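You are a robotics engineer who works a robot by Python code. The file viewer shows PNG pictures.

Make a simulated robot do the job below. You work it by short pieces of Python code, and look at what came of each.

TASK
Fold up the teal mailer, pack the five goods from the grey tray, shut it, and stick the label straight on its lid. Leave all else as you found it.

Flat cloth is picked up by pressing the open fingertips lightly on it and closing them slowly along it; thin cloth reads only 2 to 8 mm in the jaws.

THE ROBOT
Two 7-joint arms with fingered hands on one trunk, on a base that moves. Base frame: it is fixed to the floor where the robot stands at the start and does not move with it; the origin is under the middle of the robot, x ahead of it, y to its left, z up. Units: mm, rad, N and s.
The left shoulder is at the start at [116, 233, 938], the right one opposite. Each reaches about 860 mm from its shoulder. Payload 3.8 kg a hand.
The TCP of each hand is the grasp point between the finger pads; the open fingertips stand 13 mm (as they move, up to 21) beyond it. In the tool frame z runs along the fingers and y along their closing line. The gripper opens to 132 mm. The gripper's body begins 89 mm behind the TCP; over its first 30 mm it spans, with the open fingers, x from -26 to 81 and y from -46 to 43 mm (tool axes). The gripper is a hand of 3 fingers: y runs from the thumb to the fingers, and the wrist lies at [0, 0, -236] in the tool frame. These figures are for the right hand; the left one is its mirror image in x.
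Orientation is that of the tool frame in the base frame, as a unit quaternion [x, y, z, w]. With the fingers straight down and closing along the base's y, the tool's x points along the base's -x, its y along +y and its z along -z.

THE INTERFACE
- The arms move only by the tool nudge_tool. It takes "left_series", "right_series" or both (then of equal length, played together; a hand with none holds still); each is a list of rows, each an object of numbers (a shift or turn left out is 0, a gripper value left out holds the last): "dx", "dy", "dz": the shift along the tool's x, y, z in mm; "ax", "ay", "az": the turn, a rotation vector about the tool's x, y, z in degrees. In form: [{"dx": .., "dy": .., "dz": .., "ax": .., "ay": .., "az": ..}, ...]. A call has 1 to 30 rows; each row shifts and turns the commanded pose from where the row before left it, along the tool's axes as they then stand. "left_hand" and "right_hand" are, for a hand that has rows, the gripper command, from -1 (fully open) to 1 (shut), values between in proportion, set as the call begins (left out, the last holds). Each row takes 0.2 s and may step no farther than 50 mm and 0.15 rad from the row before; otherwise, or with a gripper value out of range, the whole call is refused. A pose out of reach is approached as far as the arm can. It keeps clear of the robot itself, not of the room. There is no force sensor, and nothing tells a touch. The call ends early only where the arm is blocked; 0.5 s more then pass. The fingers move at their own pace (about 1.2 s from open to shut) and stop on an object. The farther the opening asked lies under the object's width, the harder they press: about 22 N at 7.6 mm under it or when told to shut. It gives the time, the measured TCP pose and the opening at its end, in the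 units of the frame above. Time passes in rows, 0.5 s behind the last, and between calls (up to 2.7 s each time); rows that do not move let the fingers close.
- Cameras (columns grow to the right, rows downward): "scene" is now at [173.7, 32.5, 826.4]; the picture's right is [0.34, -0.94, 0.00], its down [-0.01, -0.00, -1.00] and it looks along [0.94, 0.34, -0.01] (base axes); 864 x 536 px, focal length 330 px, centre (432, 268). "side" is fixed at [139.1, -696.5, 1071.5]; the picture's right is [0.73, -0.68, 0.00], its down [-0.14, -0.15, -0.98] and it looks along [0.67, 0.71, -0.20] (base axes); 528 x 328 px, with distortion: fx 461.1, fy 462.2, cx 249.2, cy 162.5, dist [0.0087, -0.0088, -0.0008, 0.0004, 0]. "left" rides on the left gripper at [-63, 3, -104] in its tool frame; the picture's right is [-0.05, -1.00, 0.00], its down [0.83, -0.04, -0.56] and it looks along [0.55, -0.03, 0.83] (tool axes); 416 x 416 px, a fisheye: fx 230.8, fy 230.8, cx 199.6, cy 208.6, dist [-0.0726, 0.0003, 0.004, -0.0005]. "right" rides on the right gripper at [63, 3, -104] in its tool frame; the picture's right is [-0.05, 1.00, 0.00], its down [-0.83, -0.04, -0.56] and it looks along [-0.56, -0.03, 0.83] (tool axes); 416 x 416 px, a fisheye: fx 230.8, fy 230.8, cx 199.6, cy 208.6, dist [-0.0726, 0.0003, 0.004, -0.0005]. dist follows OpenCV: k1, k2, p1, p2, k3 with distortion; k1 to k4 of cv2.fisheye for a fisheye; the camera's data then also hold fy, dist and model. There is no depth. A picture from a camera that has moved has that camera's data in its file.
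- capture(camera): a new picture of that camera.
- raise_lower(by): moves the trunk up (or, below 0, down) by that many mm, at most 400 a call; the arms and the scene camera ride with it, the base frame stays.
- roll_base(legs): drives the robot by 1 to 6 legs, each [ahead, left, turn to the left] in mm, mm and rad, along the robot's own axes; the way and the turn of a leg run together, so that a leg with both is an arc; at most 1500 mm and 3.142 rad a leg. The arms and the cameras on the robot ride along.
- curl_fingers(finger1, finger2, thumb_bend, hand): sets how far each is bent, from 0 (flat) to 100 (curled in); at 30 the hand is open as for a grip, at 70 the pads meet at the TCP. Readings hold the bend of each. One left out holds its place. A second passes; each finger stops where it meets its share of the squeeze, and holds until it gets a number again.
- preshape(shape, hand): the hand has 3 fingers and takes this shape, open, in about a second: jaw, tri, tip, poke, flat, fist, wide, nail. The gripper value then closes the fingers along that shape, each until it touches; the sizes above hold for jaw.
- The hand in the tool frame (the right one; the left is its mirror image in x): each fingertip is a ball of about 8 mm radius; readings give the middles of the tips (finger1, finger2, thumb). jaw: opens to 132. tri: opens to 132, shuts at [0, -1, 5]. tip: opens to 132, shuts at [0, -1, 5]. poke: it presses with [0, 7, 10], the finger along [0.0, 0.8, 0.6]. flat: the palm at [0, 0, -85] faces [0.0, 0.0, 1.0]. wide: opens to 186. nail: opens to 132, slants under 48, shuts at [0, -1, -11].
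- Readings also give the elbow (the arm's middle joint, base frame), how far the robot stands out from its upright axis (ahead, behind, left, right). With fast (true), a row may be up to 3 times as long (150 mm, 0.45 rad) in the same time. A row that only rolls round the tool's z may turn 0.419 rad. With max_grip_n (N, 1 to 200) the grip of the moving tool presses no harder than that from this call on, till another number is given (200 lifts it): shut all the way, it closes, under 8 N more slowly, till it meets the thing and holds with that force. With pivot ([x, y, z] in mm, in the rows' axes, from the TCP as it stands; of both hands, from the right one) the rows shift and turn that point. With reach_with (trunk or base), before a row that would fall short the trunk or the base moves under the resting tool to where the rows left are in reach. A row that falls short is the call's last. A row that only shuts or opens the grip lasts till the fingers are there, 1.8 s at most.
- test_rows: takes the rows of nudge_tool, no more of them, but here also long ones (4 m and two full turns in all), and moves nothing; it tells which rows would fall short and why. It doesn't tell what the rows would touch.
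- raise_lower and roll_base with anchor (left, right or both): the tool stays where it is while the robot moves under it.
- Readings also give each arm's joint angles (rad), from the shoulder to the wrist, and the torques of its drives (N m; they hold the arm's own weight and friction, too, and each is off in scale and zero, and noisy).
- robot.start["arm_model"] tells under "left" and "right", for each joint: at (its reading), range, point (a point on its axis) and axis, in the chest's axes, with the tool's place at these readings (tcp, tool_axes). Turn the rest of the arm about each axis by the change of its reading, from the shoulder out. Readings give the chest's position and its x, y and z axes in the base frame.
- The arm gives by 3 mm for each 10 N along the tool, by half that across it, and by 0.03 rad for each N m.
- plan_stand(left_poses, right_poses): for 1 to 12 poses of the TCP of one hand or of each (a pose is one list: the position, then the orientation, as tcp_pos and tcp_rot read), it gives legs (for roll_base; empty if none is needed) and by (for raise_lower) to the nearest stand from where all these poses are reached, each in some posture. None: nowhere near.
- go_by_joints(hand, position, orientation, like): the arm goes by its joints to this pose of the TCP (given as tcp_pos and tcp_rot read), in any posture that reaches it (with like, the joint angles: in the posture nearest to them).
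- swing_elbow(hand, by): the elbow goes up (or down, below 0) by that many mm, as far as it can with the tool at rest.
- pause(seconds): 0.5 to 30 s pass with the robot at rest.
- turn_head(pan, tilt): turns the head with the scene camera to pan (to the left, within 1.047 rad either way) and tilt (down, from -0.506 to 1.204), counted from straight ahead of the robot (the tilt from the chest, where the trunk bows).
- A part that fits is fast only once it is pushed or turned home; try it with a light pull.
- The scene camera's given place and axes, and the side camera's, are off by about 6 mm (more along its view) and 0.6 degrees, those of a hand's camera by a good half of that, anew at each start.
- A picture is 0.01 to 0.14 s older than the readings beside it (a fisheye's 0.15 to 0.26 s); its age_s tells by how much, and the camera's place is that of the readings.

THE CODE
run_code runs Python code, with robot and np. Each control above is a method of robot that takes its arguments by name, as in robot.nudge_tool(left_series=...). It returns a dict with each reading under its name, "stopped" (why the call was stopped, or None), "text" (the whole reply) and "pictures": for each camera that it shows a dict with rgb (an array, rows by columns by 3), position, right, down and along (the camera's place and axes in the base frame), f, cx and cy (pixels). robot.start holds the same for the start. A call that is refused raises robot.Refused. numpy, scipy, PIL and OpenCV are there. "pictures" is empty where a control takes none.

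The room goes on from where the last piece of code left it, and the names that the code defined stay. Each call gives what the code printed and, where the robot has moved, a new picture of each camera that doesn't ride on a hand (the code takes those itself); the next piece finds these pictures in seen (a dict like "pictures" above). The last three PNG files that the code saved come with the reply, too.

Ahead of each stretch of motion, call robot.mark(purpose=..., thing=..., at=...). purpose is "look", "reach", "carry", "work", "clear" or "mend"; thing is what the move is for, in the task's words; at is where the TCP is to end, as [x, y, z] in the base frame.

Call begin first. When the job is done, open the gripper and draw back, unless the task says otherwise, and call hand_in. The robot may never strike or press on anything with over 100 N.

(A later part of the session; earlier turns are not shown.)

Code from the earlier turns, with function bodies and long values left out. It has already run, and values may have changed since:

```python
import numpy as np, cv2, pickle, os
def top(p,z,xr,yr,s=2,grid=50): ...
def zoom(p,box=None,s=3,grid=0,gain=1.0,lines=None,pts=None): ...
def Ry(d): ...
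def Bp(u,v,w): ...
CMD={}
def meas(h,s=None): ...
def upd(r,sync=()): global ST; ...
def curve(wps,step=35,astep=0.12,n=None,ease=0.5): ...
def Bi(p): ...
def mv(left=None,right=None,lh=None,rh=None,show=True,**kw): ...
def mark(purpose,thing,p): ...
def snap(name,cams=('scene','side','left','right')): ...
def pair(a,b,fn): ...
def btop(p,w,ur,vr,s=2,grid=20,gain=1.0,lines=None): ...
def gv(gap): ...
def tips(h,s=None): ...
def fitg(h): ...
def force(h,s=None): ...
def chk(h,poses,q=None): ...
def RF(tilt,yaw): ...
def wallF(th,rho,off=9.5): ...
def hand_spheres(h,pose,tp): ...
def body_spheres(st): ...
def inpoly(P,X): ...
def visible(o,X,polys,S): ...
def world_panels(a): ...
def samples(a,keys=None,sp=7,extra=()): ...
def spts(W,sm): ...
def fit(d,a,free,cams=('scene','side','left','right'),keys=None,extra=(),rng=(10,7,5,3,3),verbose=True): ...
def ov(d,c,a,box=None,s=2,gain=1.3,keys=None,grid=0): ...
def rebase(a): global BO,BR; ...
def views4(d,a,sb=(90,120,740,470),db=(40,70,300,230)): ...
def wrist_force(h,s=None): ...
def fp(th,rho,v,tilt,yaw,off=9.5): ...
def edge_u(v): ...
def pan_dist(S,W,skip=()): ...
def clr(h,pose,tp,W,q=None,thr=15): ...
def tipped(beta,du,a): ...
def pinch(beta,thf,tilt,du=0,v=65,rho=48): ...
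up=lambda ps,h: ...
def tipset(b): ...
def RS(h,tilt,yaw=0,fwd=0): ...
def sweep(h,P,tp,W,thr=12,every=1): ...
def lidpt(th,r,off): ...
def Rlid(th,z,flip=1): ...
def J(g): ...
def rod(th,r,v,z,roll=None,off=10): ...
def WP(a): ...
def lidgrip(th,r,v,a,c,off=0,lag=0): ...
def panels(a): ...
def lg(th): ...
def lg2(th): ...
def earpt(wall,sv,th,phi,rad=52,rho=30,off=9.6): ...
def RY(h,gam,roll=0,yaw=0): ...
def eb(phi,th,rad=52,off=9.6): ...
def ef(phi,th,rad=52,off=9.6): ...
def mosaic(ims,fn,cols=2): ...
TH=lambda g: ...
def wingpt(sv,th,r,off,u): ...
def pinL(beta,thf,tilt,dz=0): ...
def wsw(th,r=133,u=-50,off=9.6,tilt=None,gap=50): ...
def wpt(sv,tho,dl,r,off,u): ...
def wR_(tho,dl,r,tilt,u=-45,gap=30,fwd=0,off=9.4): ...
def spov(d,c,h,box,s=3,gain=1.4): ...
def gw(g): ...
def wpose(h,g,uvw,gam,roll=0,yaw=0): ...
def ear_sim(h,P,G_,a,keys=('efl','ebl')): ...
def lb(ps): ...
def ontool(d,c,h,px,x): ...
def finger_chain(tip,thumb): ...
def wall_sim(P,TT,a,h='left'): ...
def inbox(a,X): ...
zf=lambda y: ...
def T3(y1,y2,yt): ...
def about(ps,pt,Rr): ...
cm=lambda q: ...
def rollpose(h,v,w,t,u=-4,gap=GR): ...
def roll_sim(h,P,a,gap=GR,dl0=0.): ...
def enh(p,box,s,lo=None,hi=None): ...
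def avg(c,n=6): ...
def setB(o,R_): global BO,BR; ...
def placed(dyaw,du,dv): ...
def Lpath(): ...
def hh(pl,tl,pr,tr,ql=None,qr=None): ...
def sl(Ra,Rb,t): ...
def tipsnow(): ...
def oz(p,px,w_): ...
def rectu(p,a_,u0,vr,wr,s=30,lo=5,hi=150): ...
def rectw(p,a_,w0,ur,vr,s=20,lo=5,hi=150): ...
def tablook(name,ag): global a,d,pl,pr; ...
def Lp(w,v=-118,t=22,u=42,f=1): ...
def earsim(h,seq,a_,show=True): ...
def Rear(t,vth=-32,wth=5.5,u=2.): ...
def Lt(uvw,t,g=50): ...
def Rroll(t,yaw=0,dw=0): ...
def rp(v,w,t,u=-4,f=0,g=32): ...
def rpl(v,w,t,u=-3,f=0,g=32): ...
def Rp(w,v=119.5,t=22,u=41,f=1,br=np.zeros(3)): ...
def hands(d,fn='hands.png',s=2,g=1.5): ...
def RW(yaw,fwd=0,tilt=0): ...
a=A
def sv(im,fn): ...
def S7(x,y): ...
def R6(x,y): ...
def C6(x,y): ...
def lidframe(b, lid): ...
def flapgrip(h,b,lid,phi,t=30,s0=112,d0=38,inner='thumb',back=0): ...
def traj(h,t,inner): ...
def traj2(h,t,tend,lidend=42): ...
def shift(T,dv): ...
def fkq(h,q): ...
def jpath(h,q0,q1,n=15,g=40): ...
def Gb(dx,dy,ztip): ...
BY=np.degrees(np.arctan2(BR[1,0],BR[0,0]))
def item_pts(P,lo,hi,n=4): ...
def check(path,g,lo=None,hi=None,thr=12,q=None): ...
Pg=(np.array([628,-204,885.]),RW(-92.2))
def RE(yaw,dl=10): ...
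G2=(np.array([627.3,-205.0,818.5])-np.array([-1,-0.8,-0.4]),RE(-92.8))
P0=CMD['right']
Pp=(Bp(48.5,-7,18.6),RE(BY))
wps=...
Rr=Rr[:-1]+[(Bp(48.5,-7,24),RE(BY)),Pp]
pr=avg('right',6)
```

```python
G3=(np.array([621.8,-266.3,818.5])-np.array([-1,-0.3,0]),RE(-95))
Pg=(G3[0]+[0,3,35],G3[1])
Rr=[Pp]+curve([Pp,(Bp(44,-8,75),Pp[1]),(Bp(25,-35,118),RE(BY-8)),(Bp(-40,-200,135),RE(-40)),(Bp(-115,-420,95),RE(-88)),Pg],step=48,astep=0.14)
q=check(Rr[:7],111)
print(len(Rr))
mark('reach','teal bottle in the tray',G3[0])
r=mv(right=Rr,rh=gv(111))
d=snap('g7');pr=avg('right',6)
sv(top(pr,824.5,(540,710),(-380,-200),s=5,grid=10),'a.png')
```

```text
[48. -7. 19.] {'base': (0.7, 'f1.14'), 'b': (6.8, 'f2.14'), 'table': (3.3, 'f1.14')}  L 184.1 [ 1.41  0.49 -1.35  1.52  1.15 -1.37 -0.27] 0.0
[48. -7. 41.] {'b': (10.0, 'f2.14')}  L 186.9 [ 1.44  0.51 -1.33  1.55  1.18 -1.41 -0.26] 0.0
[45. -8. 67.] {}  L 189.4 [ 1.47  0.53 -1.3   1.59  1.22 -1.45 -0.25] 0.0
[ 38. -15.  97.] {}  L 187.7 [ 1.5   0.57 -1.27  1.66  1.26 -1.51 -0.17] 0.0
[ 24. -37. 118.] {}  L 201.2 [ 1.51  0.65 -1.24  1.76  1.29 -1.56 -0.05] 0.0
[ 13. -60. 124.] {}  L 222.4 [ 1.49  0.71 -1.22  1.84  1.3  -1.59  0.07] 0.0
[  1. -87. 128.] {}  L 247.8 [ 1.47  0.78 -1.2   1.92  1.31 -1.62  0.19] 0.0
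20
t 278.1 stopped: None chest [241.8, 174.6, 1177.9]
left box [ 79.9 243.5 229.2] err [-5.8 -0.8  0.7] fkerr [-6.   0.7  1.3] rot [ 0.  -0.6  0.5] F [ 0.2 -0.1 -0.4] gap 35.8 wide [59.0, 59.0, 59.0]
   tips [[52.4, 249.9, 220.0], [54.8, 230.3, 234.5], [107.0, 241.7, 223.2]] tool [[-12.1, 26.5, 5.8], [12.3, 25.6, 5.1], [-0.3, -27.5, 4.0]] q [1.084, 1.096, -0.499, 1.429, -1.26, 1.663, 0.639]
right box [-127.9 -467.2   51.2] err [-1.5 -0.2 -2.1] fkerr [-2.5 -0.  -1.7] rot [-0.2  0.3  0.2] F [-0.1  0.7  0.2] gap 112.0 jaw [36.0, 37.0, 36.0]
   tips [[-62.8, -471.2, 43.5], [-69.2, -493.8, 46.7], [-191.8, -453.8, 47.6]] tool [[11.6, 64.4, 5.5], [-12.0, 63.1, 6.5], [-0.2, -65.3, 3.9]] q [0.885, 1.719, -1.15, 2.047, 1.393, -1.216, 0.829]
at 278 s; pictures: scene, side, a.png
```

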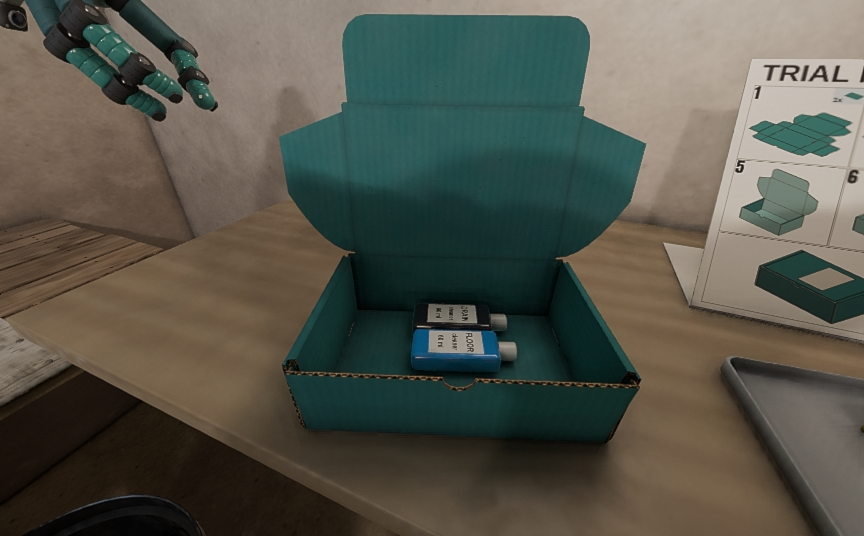

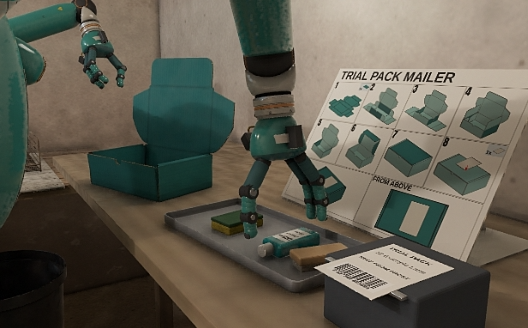

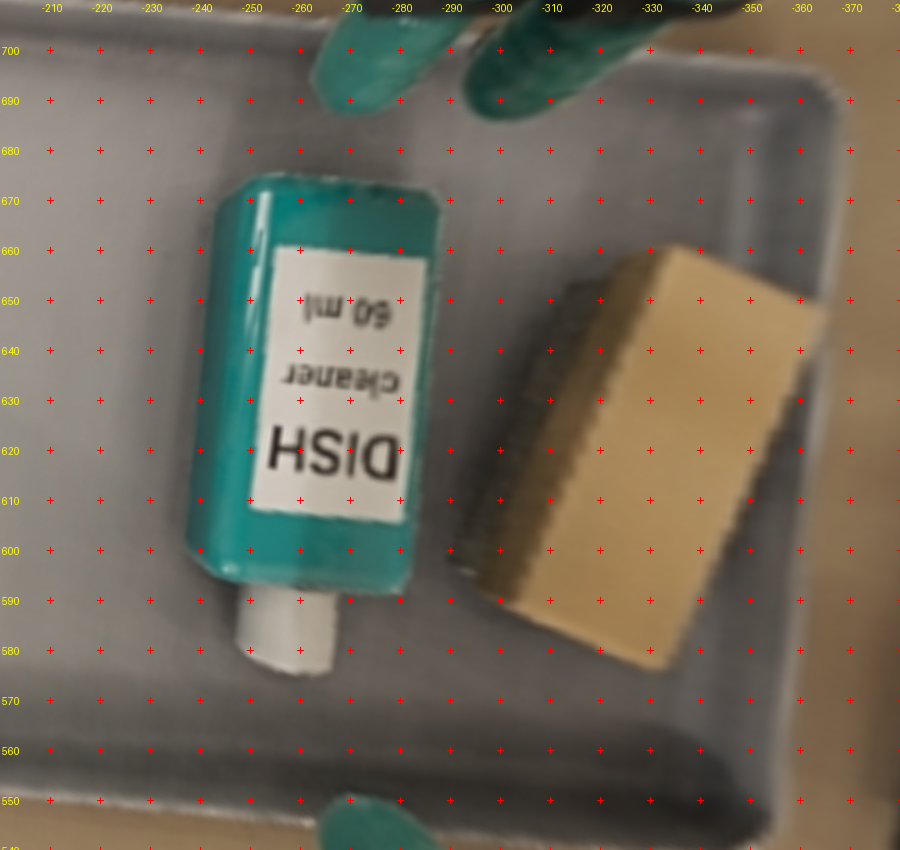

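```python
G3=(np.array([622.7,-266.0,818.8])-np.array([-1.2,-0.3,-0.5]),RE(-95))
Rr=curve([CMD['right'],G3],n=3)
r=mv(right=Rr,show=False);print(force('right'),np.array(tips('right')).round(1))
r=mv(right=[G3],rh=1,max_grip_n=14)
d=snap('g8');pr=avg('right',6)
sv(top(pr,824.5,(550,710),(-320,-210),s=5,grid=10),'a.png')
print(np.array(tips('right')).round(1),meas('right')[0])
P0=CMD['right'];Pp=(Bp(-41.5,-8,18.9),RE(BY))
wps=[P0,(P0[0]+[0,1,40],P0[1]),(Bp(-100,-320,120),RE(-66)),(Bp(-55,-110,135),RE(-16)),(Bp(-42,-15,108),RE(BY-1)),(Bp(-41.5,-8,50),RE(BY)),Pp]
Rr=curve(wps,step=46,astep=0.135);Rr=Rr[:-1]+[(Bp(-41.5,-8,24),RE(BY)),Pp];print(len(Rr))
q=check(Rr,104,(-20,-50,-5),(20,50,16))
```

```text
[0.1 0.3 4.5] [[ 688.4 -260.5  812. ]
 [ 685.1 -283.8  815.2]
 [ 558.2 -260.7  815.1]]
t 280.4 stopped: None chest [243.0, 174.7, 1177.7]
left box [ 79.1 244.7 230.4] err [-6.6  0.4  1.9] fkerr [-4.8 -0.3  1.1] rot [ 0.  -0.6  0.5] F [ 0.3  0.1 -0.3] gap 35.8 wide [59.0, 59.0, 59.0]
   tips [[51.5, 251.1, 221.2], [54.0, 231.5, 235.7], [106.1, 242.9, 224.4]] tool [[-12.1, 26.5, 5.8], [12.3, 25.6, 5.1], [-0.3, -27.5, 4.0]] q [1.084, 1.094, -0.499, 1.429, -1.26, 1.663, 0.639]
right box [-124.2 -469.2   19. ] err [ 1.4  0.7 -0.1] fkerr [ 2.3  0.3 -0.1] rot [-0.2 -0.3  0.1] F [2.3 0.1 3.1] gap 98.4 jaw [40.0, 41.0, 39.0]
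   tips [[-65.1, -470.8, 12.4], [-72.2, -493.4, 16.7], [-183.6, -456.4, 15.0]] tool [[12.5, 57.9, 4.8], [-11.5, 56.1, 4.7], [-0.1, -60.8, 3.7]] q [0.894, 1.662, -1.236, 1.998, 1.328, -1.15, 0.852]
[[ 683.9 -258.4  812.6]
 [ 680.1 -281.7  816.9]
 [ 564.6 -260.3  815.2]] [ 625.2 -264.8  819.2]
21
[-126. -470.   43.] {'tray': (4.4, 'f1.14')} {'tray': 0.5} L 622.7 [ 0.92  1.71 -1.21  2.03  1.38 -1.18  0.83] 0.0
[-125. -468.   63.] {} {} L 618.6 [ 0.95  1.74 -1.19  2.05  1.42 -1.21  0.8 ] 0.0
[-123. -455.   79.] {} {} L 604.0 [ 0.98  1.76 -1.17  2.1   1.43 -1.25  0.75] 0.0
[-118. -426.   94.] {} {} L 574.8 [ 1.02  1.73 -1.15  2.17  1.42 -1.31  0.74] 0.0
[-111. -385.  108.] {} {} L 535.2 [ 1.08  1.66 -1.12  2.24  1.42 -1.39  0.76] 0.0
[-104. -340.  117.] {} {} L 494.5 [ 1.15  1.55 -1.11  2.28  1.41 -1.48  0.78] 0.0
[ -97. -305.  122.] {} {} L 464.1 [ 1.2   1.46 -1.12  2.31  1.4  -1.54  0.76] 0.0
[ -90. -272.  126.] {} {} L 437.8 [ 1.25  1.36 -1.12  2.31  1.39 -1.58  0.73] 0.0
[ -82. -239.  129.] {} {} L 413.4 [ 1.29  1.26 -1.14  2.3   1.38 -1.61  0.68] 0.0
[ -75. -208.  131.] {} {} L 381.8 [ 1.34  1.17 -1.15  2.28  1.37 -1.63  0.62] 0.0
[ -67. -176.  133.] {} {} L 348.4 [ 1.38  1.07 -1.17  2.25  1.36 -1.64  0.54] 0.0
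[ -61. -145.  135.] {} {} L 317.0 [ 1.41  0.99 -1.18  2.21  1.35 -1.65  0.46] 0.0
[ -56. -115.  135.] {} {} L 287.9 [ 1.45  0.9  -1.2   2.17  1.34 -1.64  0.38] 0.0
[-51. -81. 133.] {} {} L 256.7 [ 1.48  0.81 -1.22  2.12  1.33 -1.63  0.3 ] 0.0
[-46. -47. 126.] {} {} L 225.4 [ 1.5   0.71 -1.24  2.05  1.3  -1.61  0.21] 0.0
[-43. -23. 116.] {} {} L 206.4 [ 1.51  0.65 -1.27  2.    1.28 -1.59  0.11] 0.0
[-42. -13. 101.] {} {} L 204.0 [ 1.49  0.62 -1.29  1.97  1.25 -1.55  0.05] 0.0
[-42.  -9.  68.] {} {} L 215.2 [ 1.45  0.59 -1.34  1.94  1.18 -1.51  0.04] 0.0
[-42.  -8.  40.] {'f': (10.7, 'f1.6')} {} L 219.4 [ 1.41  0.57 -1.38  1.9   1.12 -1.47  0.03] 0.0
[-42.  -8.  24.] {'base': (6.1, 'f1.14'), 'f': (6.6, 'f1.3'), 'table': (8.7, 'f1.14')} {'base': 2.3} L 217.7 [ 1.39  0.56 -1.4   1.88  1.09 -1.45  0.03] 0.0
[-42.  -8.  19.] {'base': (1.0, 'f1.14'), 'f': (5.6, 'f1.3'), 'table': (3.6, 'f1.14')} {'base': -1.3} L 217.4 [ 1.38  0.55 -1.41  1.88  1.08 -1.44  0.02] 0.0
at 280 s; pictures: scene, side, a.png
```

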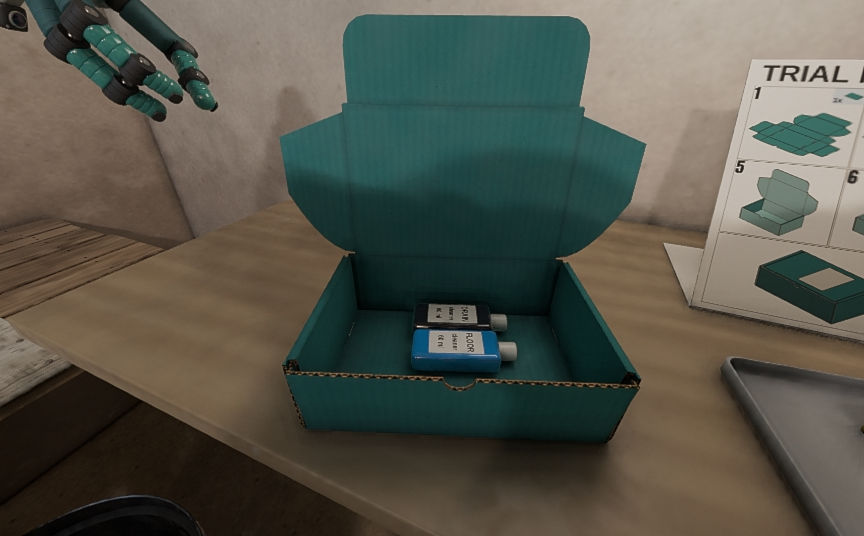

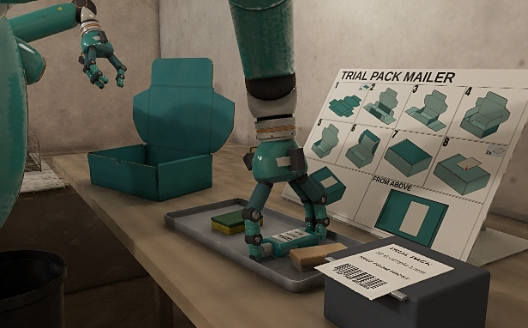

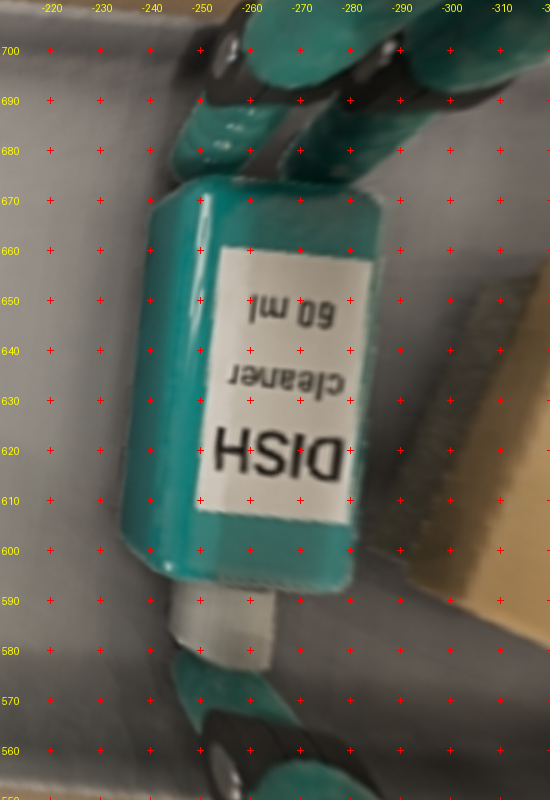

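```python
mark('carry','teal bottle into the mailer',Pp[0])
r=mv(right=Rr)
d=snap('g9');pr=avg('right',6)
pair(btop(pr,24.5,(-90,90),(-125,125),s=4,grid=10,gain=1.8),zoom(pr,None,2,gain=1.5),'a.png')
ok=ST['stopped'] is None and ST['right_finger_gap']>88 and abs(Bi(meas('right')[0])[2]-19)<2.5
print(ok)
if ok:
    G4=(np.array([635.0,-142.0,818.5])-np.array([-0.5,0,-0.5]),RE(-92.3,0))
    Pg=(G4[0]+[0,1,35],G4[1])
    Rr=[Pp]+curve([Pp,(Bp(-43,-9,75),Pp[1]),(Bp(-48,-40,120),RE(BY-12,9)),(Bp(-70,-190,132),RE(-42,5)),(Bp(-94,-325,98),RE(-86,1)),Pg],step=48,astep=0.14)
    print(len(Rr))
    mark('clear','teal bottle',Rr[3][0])
    r=mv(right=Rr[:4],rh=gv(110),show=False)
    mark('reach','sponge in the tray',G4[0])
    r=mv(right=Rr[4:],rh=gv(86))
    d=snap('g10');pr=avg('right',6)
    sv(top(pr,822,(560,710),(-200,-90),s=5,grid=10),'b.png')
```

```text
t 284.9 stopped: None chest [242.9, 174.4, 1177.8]
left box [ 79.2 245.1 229.6] err [-6.5  0.8  1.1] fkerr [-4.5 -0.3  1.5] rot [ 0.  -0.8  0.5] F [0.2 0.3 0.2] gap 35.8 wide [59.0, 59.0, 59.0]
   tips [[51.7, 251.4, 220.4], [54.1, 231.9, 234.8], [106.3, 243.3, 223.7]] tool [[-12.1, 26.5, 5.8], [12.3, 25.6, 5.1], [-0.3, -27.5, 4.0]] q [1.084, 1.094, -0.499, 1.429, -1.262, 1.663, 0.637]
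right box [-42.5  -5.7  18.4] err [-1.   2.3 -0.5] fkerr [ 1.1  2.3 -0.1] rot [ 0.2 -0.   0.1] F [-1.2 -0.6  2.3] gap 94.0 jaw [42.0, 42.0, 41.0]
   tips [[-53.9, 48.7, 11.7], [-29.2, 47.4, 15.5], [-41.7, -63.8, 13.7]] tool [[12.4, 54.4, 4.8], [-12.6, 53.1, 5.4], [0.1, -58.1, 4.5]] q [1.358, 0.545, -1.384, 1.868, 1.072, -1.457, 0.009]
True
19
t 290.5 stopped: None chest [241.8, 174.3, 1178.3]
left box [ 79.2 245.1 229.3] err [-6.5  0.8  0.8] fkerr [-5.7 -0.2  0.9] rot [ 0.  -0.6  0.5] F [ 0.3 -0.1 -0.4] gap 35.8 wide [59.0, 59.0, 59.0]
   tips [[51.7, 251.5, 220.1], [54.1, 231.9, 234.6], [106.3, 243.3, 223.3]] tool [[-12.1, 26.5, 5.8], [12.3, 25.6, 5.1], [-0.3, -27.5, 4.0]] q [1.082, 1.093, -0.501, 1.428, -1.262, 1.662, 0.637]
right box [ -98.1 -349.1   53.1] err [-1.1 -1.2 -0.7] fkerr [-0.3 -2.  -0.3] rot [ 0.2  0.3 -0.1] F [-0.4  0.   0.3] gap 85.4 jaw [44.0, 44.0, 44.0]
   tips [[-46.6, -345.7, 47.5], [-50.8, -370.3, 48.1], [-148.7, -339.2, 49.5]] tool [[12.5, 50.1, 5.3], [-12.4, 50.3, 4.7], [0.7, -51.5, 3.9]] q [0.925, 1.531, -1.059, 2.114, 1.435, -1.262, 0.974]
at 291 s; pictures: scene, side, a.png, b.png
```

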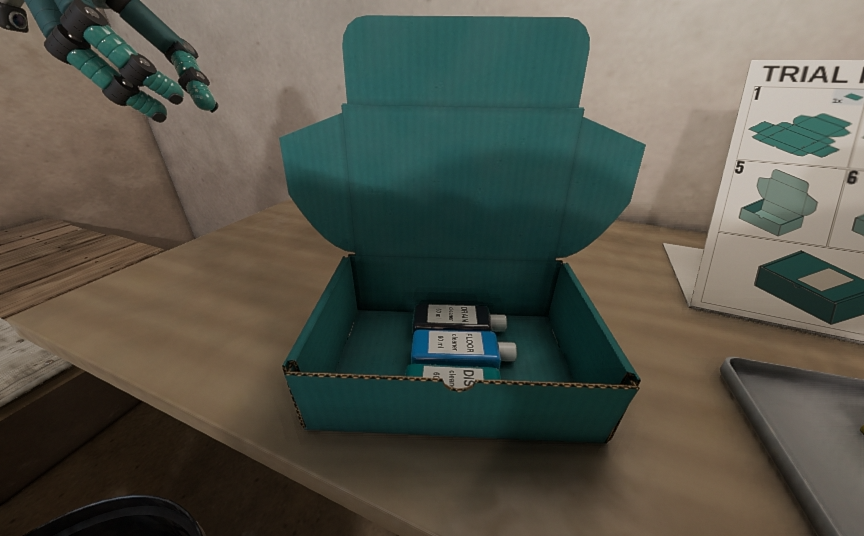

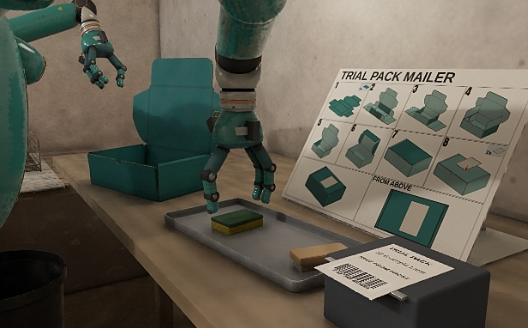

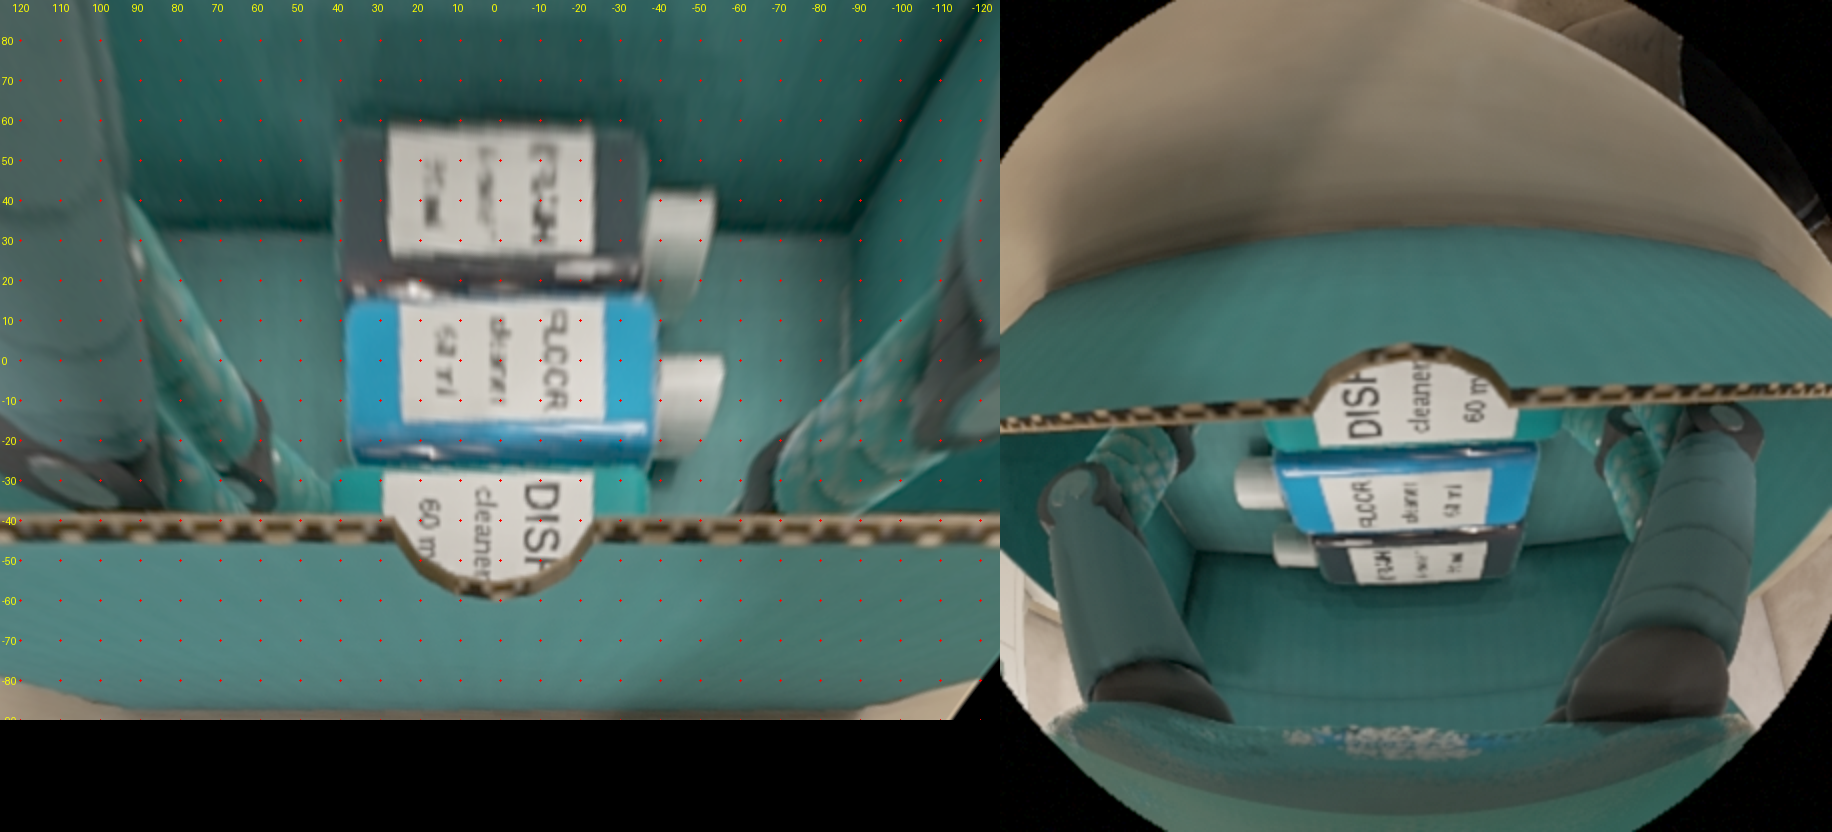

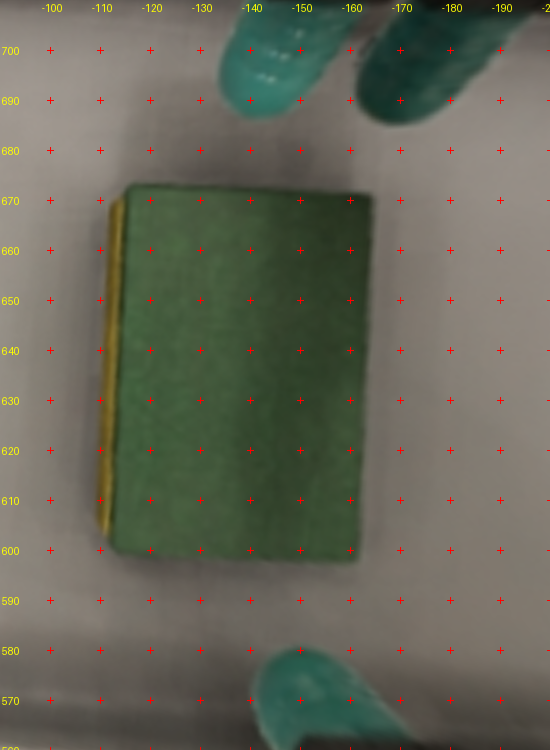

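```python
G4=(np.array([634.3,-139.0,819.0])-np.array([-0.8,-1.0,-0.5]),RE(-92.3,0))
Rr=curve([CMD['right'],G4],n=3)
r=mv(right=Rr,show=False);print(force('right'),np.array(tips('right')).round(1))
r=mv(right=[G4],rh=1,max_grip_n=10)
d=snap('g11');pr=avg('right',6)
sv(top(pr,822,(560,710),(-200,-90),s=5,grid=10),'a.png')
print(np.array(tips('right')).round(1),meas('right')[0])
a=fit(d,a,['u','v','yaw','f','b'],cams=('scene','side','left'));W=WP(a)
P0=CMD['right'];Pp=(Bp(2.5,71.5,19.2),RE(BY-90,0))
wps=[P0,(P0[0]+[0,1,40],P0[1]),(Bp(-65,-240,118),RE(-89,0)),(Bp(-15,-50,135),RE(-85,0)),(Bp(1,62,108),RE(BY-90,0)),(Bp(2.5,71.5,50),RE(BY-90,0)),Pp]
Rr=curve(wps,step=46,astep=0.135);Rr=Rr[:-1]+[(Bp(2.5,71.5,25),Pp[1]),Pp];print(len(Rr))
q=check(Rr,81,(-25,-37,-3),(25,37,16))
```

```text
[-0.2  0.   1. ] [[ 684.  -125.7  813.1]
 [ 683.1 -150.6  813.7]
 [ 582.  -133.2  814.7]]
t 293.0 stopped: None chest [241.5, 173.6, 1177.4]
left box [ 79.2 245.2 229.2] err [-6.4  0.9  0.7] fkerr [-6.7 -0.7  1.3] rot [ 0.  -0.6  0.5] F [ 0.3  0.1 -0.3] gap 35.8 wide [59.0, 59.0, 59.0]
   tips [[51.7, 251.6, 220.0], [54.1, 232.0, 234.5], [106.3, 243.4, 223.2]] tool [[-12.1, 26.5, 5.8], [12.3, 25.6, 5.1], [-0.3, -27.5, 4.0]] q [1.084, 1.096, -0.497, 1.431, -1.26, 1.663, 0.639]
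right box [ -98.8 -343.    18.1] err [-1.7  2.  -1.2] fkerr [-2.6  0.1 -0.6] rot [ 0.1  0.2 -0.1] F [-0.1 -0.1  0.4] gap 70.1 jaw [50.0, 49.0, 48.0]
   tips [[-55.8, -338.8, 13.7], [-58.7, -362.3, 13.2], [-143.2, -335.2, 14.7]] tool [[11.8, 41.5, 4.2], [-11.9, 42.9, 4.7], [-0.3, -45.1, 3.6]] q [0.913, 1.478, -1.129, 2.089, 1.356, -1.208, 1.004]
[[ 675.  -126.3  813.9]
 [ 675.4 -150.   813.4]
 [ 588.  -134.7  814.9]] [ 633.1 -136.3  818.3]
fit {'u': (0.0, 0.3), 'v': (-0.6, 0.2), 'yaw': (0.2, 0.1), 'f': (86.4, 0.3), 'b': (84.4, 0.1)} {'scene': 184, 'side': 126, 'left': 177} med 0.61
18
[ -97. -345.   41.] {'tray': (4.4, 'f1.14')} {'tray': 1.8} L 512.4 [ 0.94  1.51 -1.11  2.11  1.4  -1.24  1.  ] 0.0
[ -97. -344.   62.] {} {} L 508.4 [ 0.98  1.54 -1.08  2.13  1.45 -1.27  0.99] 0.0
[ -93. -330.   81.] {} {} L 492.8 [ 1.02  1.52 -1.06  2.15  1.48 -1.32  1.01] 0.0
[ -83. -300.   99.] {} {} L 460.2 [ 1.09  1.45 -1.05  2.16  1.5  -1.4   1.08] 0.0
[ -71. -261.  113.] {} {} L 418.4 [ 1.18  1.34 -1.05  2.15  1.5  -1.48  1.16] 0.0
[ -60. -224.  121.] {} {} L 380.2 [ 1.24  1.22 -1.07  2.12  1.5  -1.54  1.23] 0.0
[ -49. -187.  126.] {} {} L 340.9 [ 1.3   1.1  -1.08  2.07  1.5  -1.58  1.29] 0.0
[ -37. -147.  130.] {} {} L 299.3 [ 1.36  0.98 -1.1   2.01  1.49 -1.61  1.34] 0.0
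[ -26. -106.  133.] {} {} L 257.0 [ 1.42  0.85 -1.12  1.92  1.48 -1.63  1.37] 0.0
[-17. -65. 135.] {} {} L 215.7 [ 1.46  0.73 -1.14  1.83  1.47 -1.64  1.39] 0.0
[-11. -23. 134.] {} {} L 173.8 [ 1.51  0.61 -1.16  1.73  1.46 -1.64  1.4 ] 0.0
[ -5.  22. 126.] {} {} L 129.0 [ 1.54  0.48 -1.19  1.6   1.44 -1.63  1.39] 0.0
[ -0.  55. 114.] {} {} L 98.2 [ 1.56  0.38 -1.21  1.48  1.42 -1.61  1.36] 0.0
[ 2. 66. 97.] {} {} L 90.4 [ 1.55  0.33 -1.23  1.43  1.4  -1.58  1.35] 0.0
[ 2. 71. 65.] {} {} L 98.2 [ 1.51  0.3  -1.27  1.39  1.35 -1.53  1.33] 0.0
[ 2. 72. 39.] {'b': (11.7, 'f1.9'), 'lid': (11.9, 'f1.4')} {} L 112.3 [ 1.48  0.28 -1.3   1.36  1.32 -1.49  1.32] 0.0
[ 2. 72. 25.] {'base': (9.1, 'f1.14'), 'b': (10.3, 'f1.9'), 'lid': (10.7, 'f1.4'), 'table': (11.7, 'f1.14')} {'base': 6.5} L 112.2 [ 1.46  0.27 -1.31  1.34  1.31 -1.47  1.31] 0.0
[ 2. 72. 19.] {'base': (3.3, 'f1.14'), 'b': (9.8, 'f1.9'), 'lid': (11.7, 'f1.4'), 'table': (5.9, 'f1.14')} {'base': 0.7} L 111.4 [ 1.45  0.26 -1.32  1.33  1.3  -1.46  1.3 ] 0.0
at 293 s; pictures: scene, side, a.png
```

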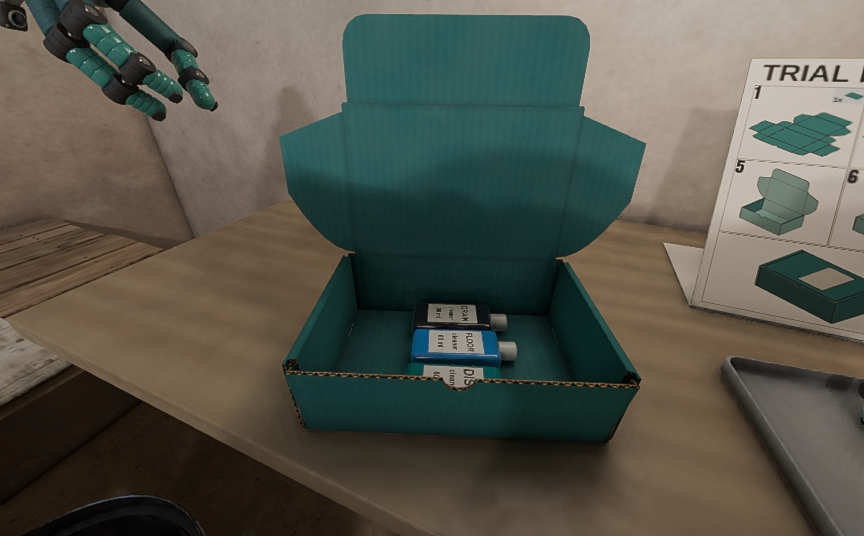

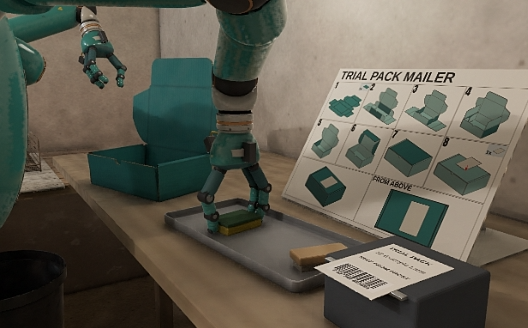

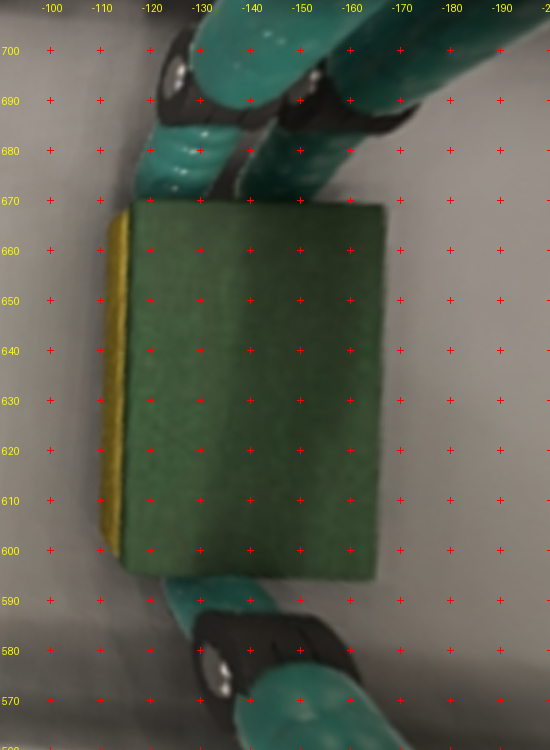

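```python
Pp=(Bp(2.5,74,19.0),RE(BY-90.5,0))
wps=[P0,(P0[0]+[0,1,40],P0[1]),(Bp(-65,-240,118),RE(-89,0)),(Bp(-15,-50,135),RE(-85,0)),(Bp(1,64,108),RE(BY-90,0)),(Bp(2.5,74,50),Pp[1]),Pp]
Rr=curve(wps,step=46,astep=0.135);Rr=Rr[:-1]+[(Bp(2.5,74,25),Pp[1]),Pp]
mark('carry','sponge into the mailer',Pp[0])
r=mv(right=Rr)
d=snap('g12');pr=avg('right',6)
pair(btop(pr,22,(-90,90),(-125,125),s=4,grid=10,gain=1.8),zoom(pr,None,2,gain=1.5),'a.png')
ok=ST['stopped'] is None and ST['right_finger_gap']>62 and abs(Bi(meas('right')[0])[2]-19)<2.5
print(ok)
if ok:
    G5=(np.array([617.5,-331.5,822.]),RE(-113,0))
    Pg=(G5[0]+[0,2,35],G5[1])
    Rr=[Pp]+curve([Pp,(Bp(2,72,75),Pp[1]),(Bp(-5,35,118),RE(-84,0)),(Bp(-55,-220,135),RE(-96,0)),(Bp(-130,-500,98),RE(-111,0)),Pg],step=49,astep=0.14)
    print(len(Rr))
    mark('clear','sponge',Rr[3][0])
    r=mv(right=Rr[:4],rh=gv(81),show=False)
    mark('reach','brush in the tray',G5[0])
    r=mv(right=Rr[4:],rh=gv(88))
    d=snap('g13');pr=avg('right',6)
    sv(top(pr,824,(530,710),(-400,-270),s=5,grid=10),'b.png')
```

```text
t 297.0 stopped: None chest [241.3, 175.0, 1177.8]
left box [ 79.4 245.1 229.3] err [-6.3  0.8  0.8] fkerr [-6.2  0.5  0.1] rot [ 0.  -0.6  0.5] F [0.3 0.4 0.1] gap 35.8 wide [59.0, 59.0, 59.0]
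   tips [[51.9, 251.4, 220.1], [54.3, 231.9, 234.6], [106.5, 243.3, 223.3]] tool [[-12.1, 26.5, 5.8], [12.3, 25.6, 5.1], [-0.3, -27.5, 4.0]] q [1.082, 1.093, -0.501, 1.428, -1.262, 1.662, 0.637]
right box [ 2.2 73.6 18.9] err [-0.3 -0.4 -0.1] fkerr [-1.4  0.3 -0.2] rot [-0.1  0.2  0.3] F [-0.6 -0.3  1.7] gap 70.1 jaw [50.0, 49.0, 48.0]
   tips [[43.7, 85.3, 14.5], [45.1, 61.6, 14.1], [-42.9, 73.5, 15.4]] tool [[11.8, 41.5, 4.2], [-11.9, 42.9, 4.7], [-0.3, -45.1, 3.6]] q [1.429, 0.25, -1.292, 1.323, 1.279, -1.484, 1.304]
True
21
t 302.9 stopped: None chest [241.5, 174.0, 1177.6]
left box [ 79.  245.7 229.3] err [-6.7  1.5  0.8] fkerr [-6.9 -0.1  1.7] rot [ 0.  -0.6  0.5] F [ 0.3  0.1 -0.2] gap 35.8 wide [59.0, 59.0, 59.0]
   tips [[51.5, 252.1, 220.1], [53.9, 232.5, 234.6], [106.1, 243.9, 223.3]] tool [[-12.1, 26.5, 5.8], [12.3, 25.6, 5.1], [-0.3, -27.5, 4.0]] q [1.086, 1.098, -0.497, 1.433, -1.26, 1.663, 0.641]
right box [-141.6 -531.2   56.1] err [-1.   1.  -0.7] fkerr [-2.3 -0.6 -0.3] rot [-0.   0.1 -0. ] F [-0.1  0.2  0.1] gap 85.5 jaw [44.0, 44.0, 45.0]
   tips [[-91.0, -546.9, 51.1], [-103.9, -567.5, 50.4], [-187.2, -504.9, 52.3]] tool [[12.5, 51.5, 4.9], [-11.8, 51.0, 5.7], [-0.8, -52.6, 3.9]] q [0.728, 1.868, -1.11, 1.84, 1.744, -0.977, 0.679]
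at 303 s; pictures: scene, side, a.png, b.png
```

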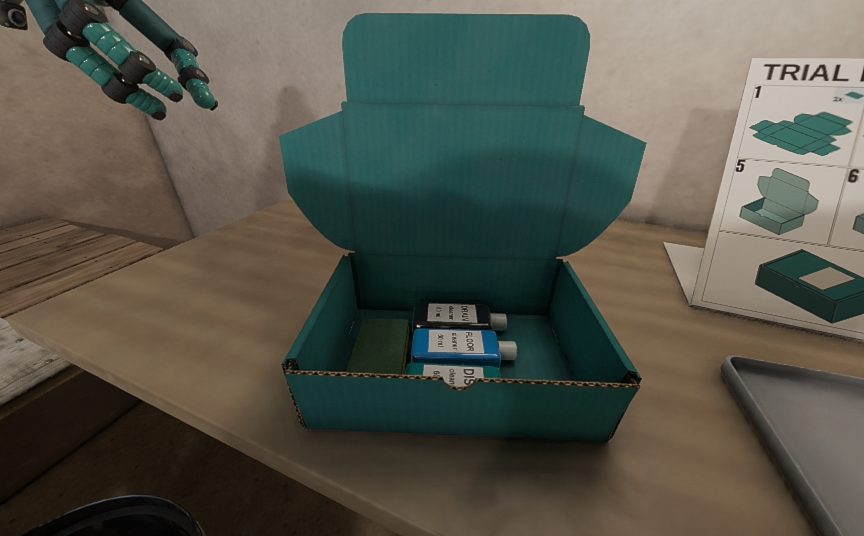

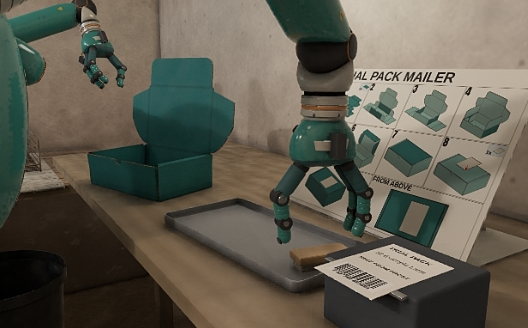

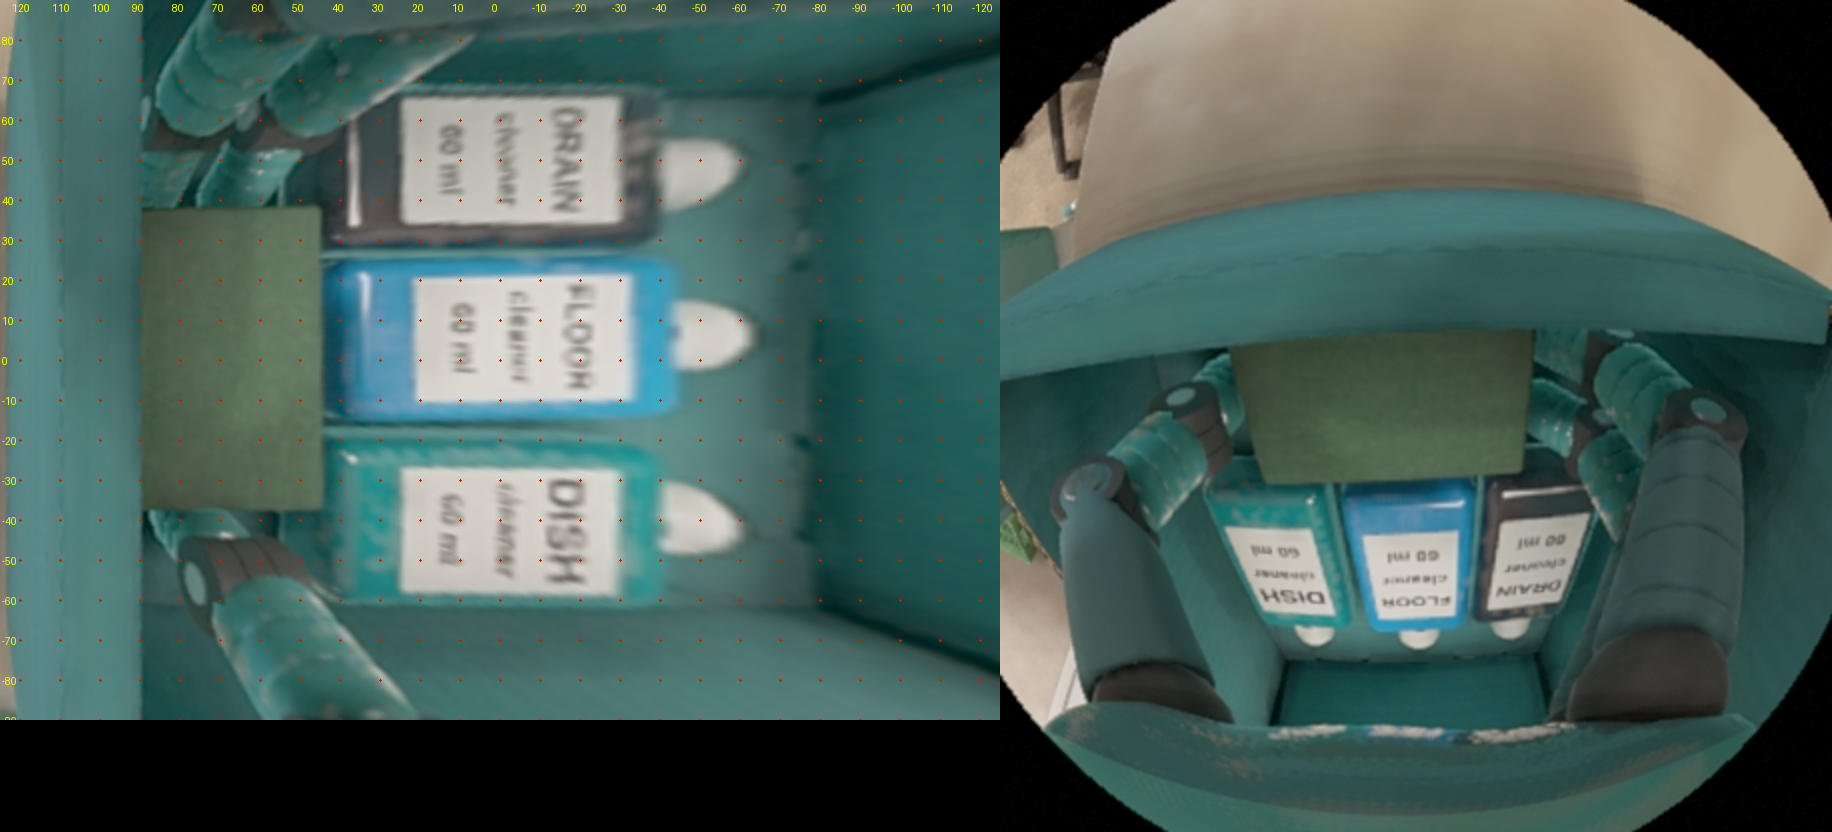

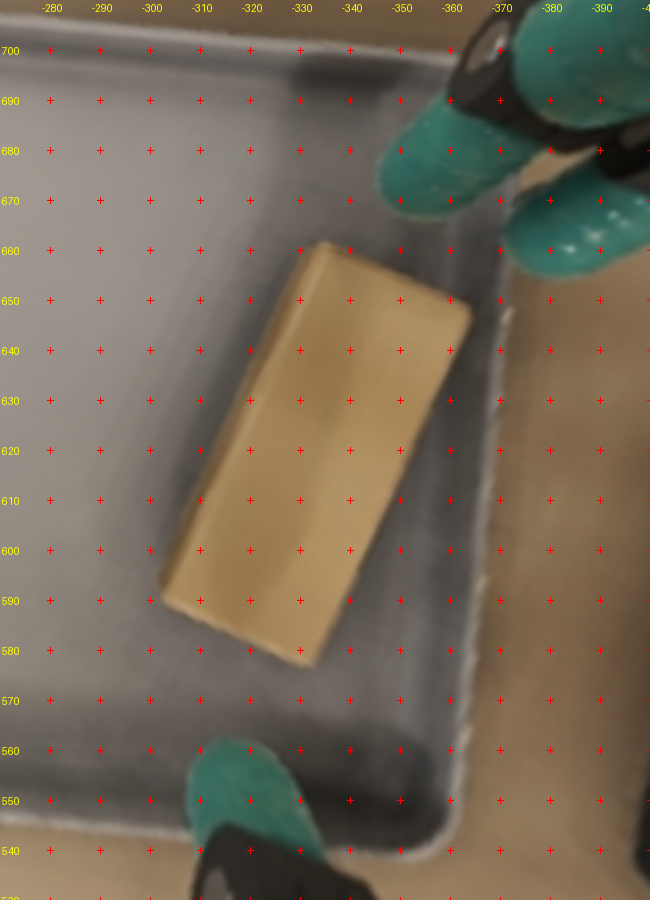

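```python
prL1=pr
ax=np.array([np.cos(np.radians(-23.7)),np.sin(np.radians(-23.7)),0]);ay=np.array([-ax[1],ax[0],0])
G5=(np.array([619,-333.4,823.6])-1.3*ax+2*ay-np.array([-1,0.3,-0.6]),RE(-113.7,0))
Rr=curve([CMD['right'],G5],n=3)
r=mv(right=Rr,show=False);print(force('right'),np.array(tips('right')).round(1))
r=mv(right=[G5],rh=1,max_grip_n=12)
d=snap('g14');pr=avg('right',6)
sv(top(pr,824,(550,700),(-390,-280),s=5,grid=10),'a.png')
sv(zoom(prL1,None,2.5),'b.png')
print(np.array(tips('right')).round(1),meas('right')[0])
P0=CMD['right'];Pp=(Bp(2.5,-80,23.6),RE(BY-90,0))
wps=[P0,(P0[0]+[0,2,40],P0[1]),(Bp(-105,-430,118),RE(-107,0)),(Bp(-35,-200,138),RE(-90,0)),(Bp(0,-90,112),RE(BY-90,0)),(Bp(2.5,-80,55),RE(BY-90,0)),Pp]
Rr=curve(wps,step=46,astep=0.135);Rr=Rr[:-1]+[(Bp(2.5,-80,29),Pp[1]),Pp];print(len(Rr))
q=check(Rr,86,(-19,-40,-2),(15,40,21))
```

```text
[ 0.1  0.1 -0.4] [[ 670.7 -341.3  817.9]
 [ 660.4 -363.3  817.2]
 [ 570.2 -311.2  818.8]]
t 304.9 stopped: None chest [241.5, 174.0, 1177.6]
left box [ 79.  245.7 229.2] err [-6.7  1.5  0.7] fkerr [-6.9 -0.1  1.6] rot [ 0.  -0.6  0.5] F [ 0.3  0.3 -0. ] gap 35.8 wide [59.0, 59.0, 59.0]
   tips [[51.5, 252.1, 220.0], [53.9, 232.5, 234.5], [106.1, 243.9, 223.2]] tool [[-12.1, 26.5, 5.8], [12.3, 25.6, 5.1], [-0.3, -27.5, 4.0]] q [1.086, 1.098, -0.497, 1.433, -1.26, 1.663, 0.641]
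right box [-139.8 -534.9   23.1] err [-1.  -0.6 -0.9] fkerr [-2.2 -0.1 -1.5] rot [-0.3  0.1 -0.4] F [-0.2 -0.1  0.3] gap 78.4 jaw [47.0, 47.0, 46.0]
   tips [[-94.4, -549.2, 17.6], [-107.5, -568.8, 17.3], [-182.2, -508.6, 18.4]] tool [[12.0, 46.1, 5.5], [-11.6, 45.4, 5.9], [0.0, -49.9, 4.6]] q [0.696, 1.794, -1.129, 1.791, 1.693, -0.935, 0.707]
[[ 665.7 -340.   817.8]
 [ 655.4 -361.2  817.5]
 [ 573.1 -311.8  818.6]] [ 618.7 -332.1  823.3]
19
[-139. -534.   46.] {'tray': (9.4, 'f1.14')} {'tray': 1.8} L 708.3 [ 0.72  1.84 -1.11  1.81  1.73 -0.97  0.69] 0.0
[-138. -532.   67.] {} {} L 704.2 [ 0.74  1.87 -1.09  1.84  1.76 -1.01  0.68] 0.0
[-134. -518.   85.] {} {} L 687.7 [ 0.77  1.89 -1.06  1.88  1.76 -1.05  0.7 ] 0.0
[-124. -487.  101.] {} {} L 654.3 [ 0.81  1.87 -1.02  1.95  1.73 -1.12  0.77] 0.0
[-111. -448.  114.] {} {} L 612.2 [ 0.88  1.82 -0.98  2.01  1.69 -1.21  0.88] 0.0
[ -99. -412.  121.] {} {} L 573.7 [ 0.93  1.74 -0.96  2.06  1.65 -1.29  0.96] 0.0
[ -88. -374.  126.] {} {} L 533.8 [ 1.    1.65 -0.95  2.09  1.62 -1.37  1.04] 0.0
[ -76. -335.  131.] {} {} L 491.8 [ 1.07  1.54 -0.95  2.11  1.59 -1.44  1.11] 0.0
[ -63. -293.  134.] {} {} L 448.8 [ 1.14  1.41 -0.97  2.11  1.56 -1.51  1.17] 0.0
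[ -51. -252.  137.] {} {} L 405.9 [ 1.21  1.28 -0.99  2.08  1.54 -1.57  1.22] 0.0
[ -39. -213.  138.] {} {} L 364.3 [ 1.27  1.16 -1.02  2.04  1.52 -1.61  1.26] 0.0
[ -26. -172.  136.] {} {} L 321.6 [ 1.33  1.03 -1.05  1.98  1.5  -1.63  1.27] 0.0
[ -12. -128.  129.] {} {} L 276.5 [ 1.38  0.89 -1.09  1.89  1.46 -1.64  1.28] 0.0
[ -2. -97. 118.] {} {} L 244.8 [ 1.4   0.79 -1.12  1.81  1.43 -1.63  1.25] 0.0
[  1. -86. 101.] {} {'sr': 8.6, 'ir': 8.6} L 234.1 [ 1.39  0.75 -1.14  1.77  1.4  -1.61  1.24] 0.0
[  2. -81.  69.] {'sr': (12.0, 'f2.11'), 'ir': (11.9, 'f2.12')} {} L 233.9 [ 1.35  0.71 -1.18  1.74  1.35 -1.56  1.23] 0.0
[  3. -80.  43.] {'b': (10.9, 'f1.9'), 'sr': (11.7, 'f2.7'), 'ir': (11.6, 'f2.7')} {} L 240.0 [ 1.32  0.69 -1.21  1.71  1.31 -1.52  1.22] 0.0
[  3. -80.  29.] {'b': (9.5, 'f1.9'), 'lid': (10.9, 'f1.4'), 'sr': (10.1, 'f2.4'), 'ir': (10.1, 'f2.4')} {'base': 5.5} L 244.8 [ 1.3   0.68 -1.22  1.69  1.28 -1.5   1.21] 0.0
[  3. -80.  24.] {'base': (7.8, 'f1.14'), 'b': (9.0, 'f1.9'), 'lid': (10.8, 'f1.4'), 'sr': (10.7, 'f2.4'), 'ir': (10.1, 'f2.4'), 'table': (10.3, 'f1.14')} {'base': 0.1} L 246.8 [ 1.29  0.68 -1.23  1.69  1.28 -1.49  1.21] 0.0
at 305 s; pictures: scene, side, a.png, b.png
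```

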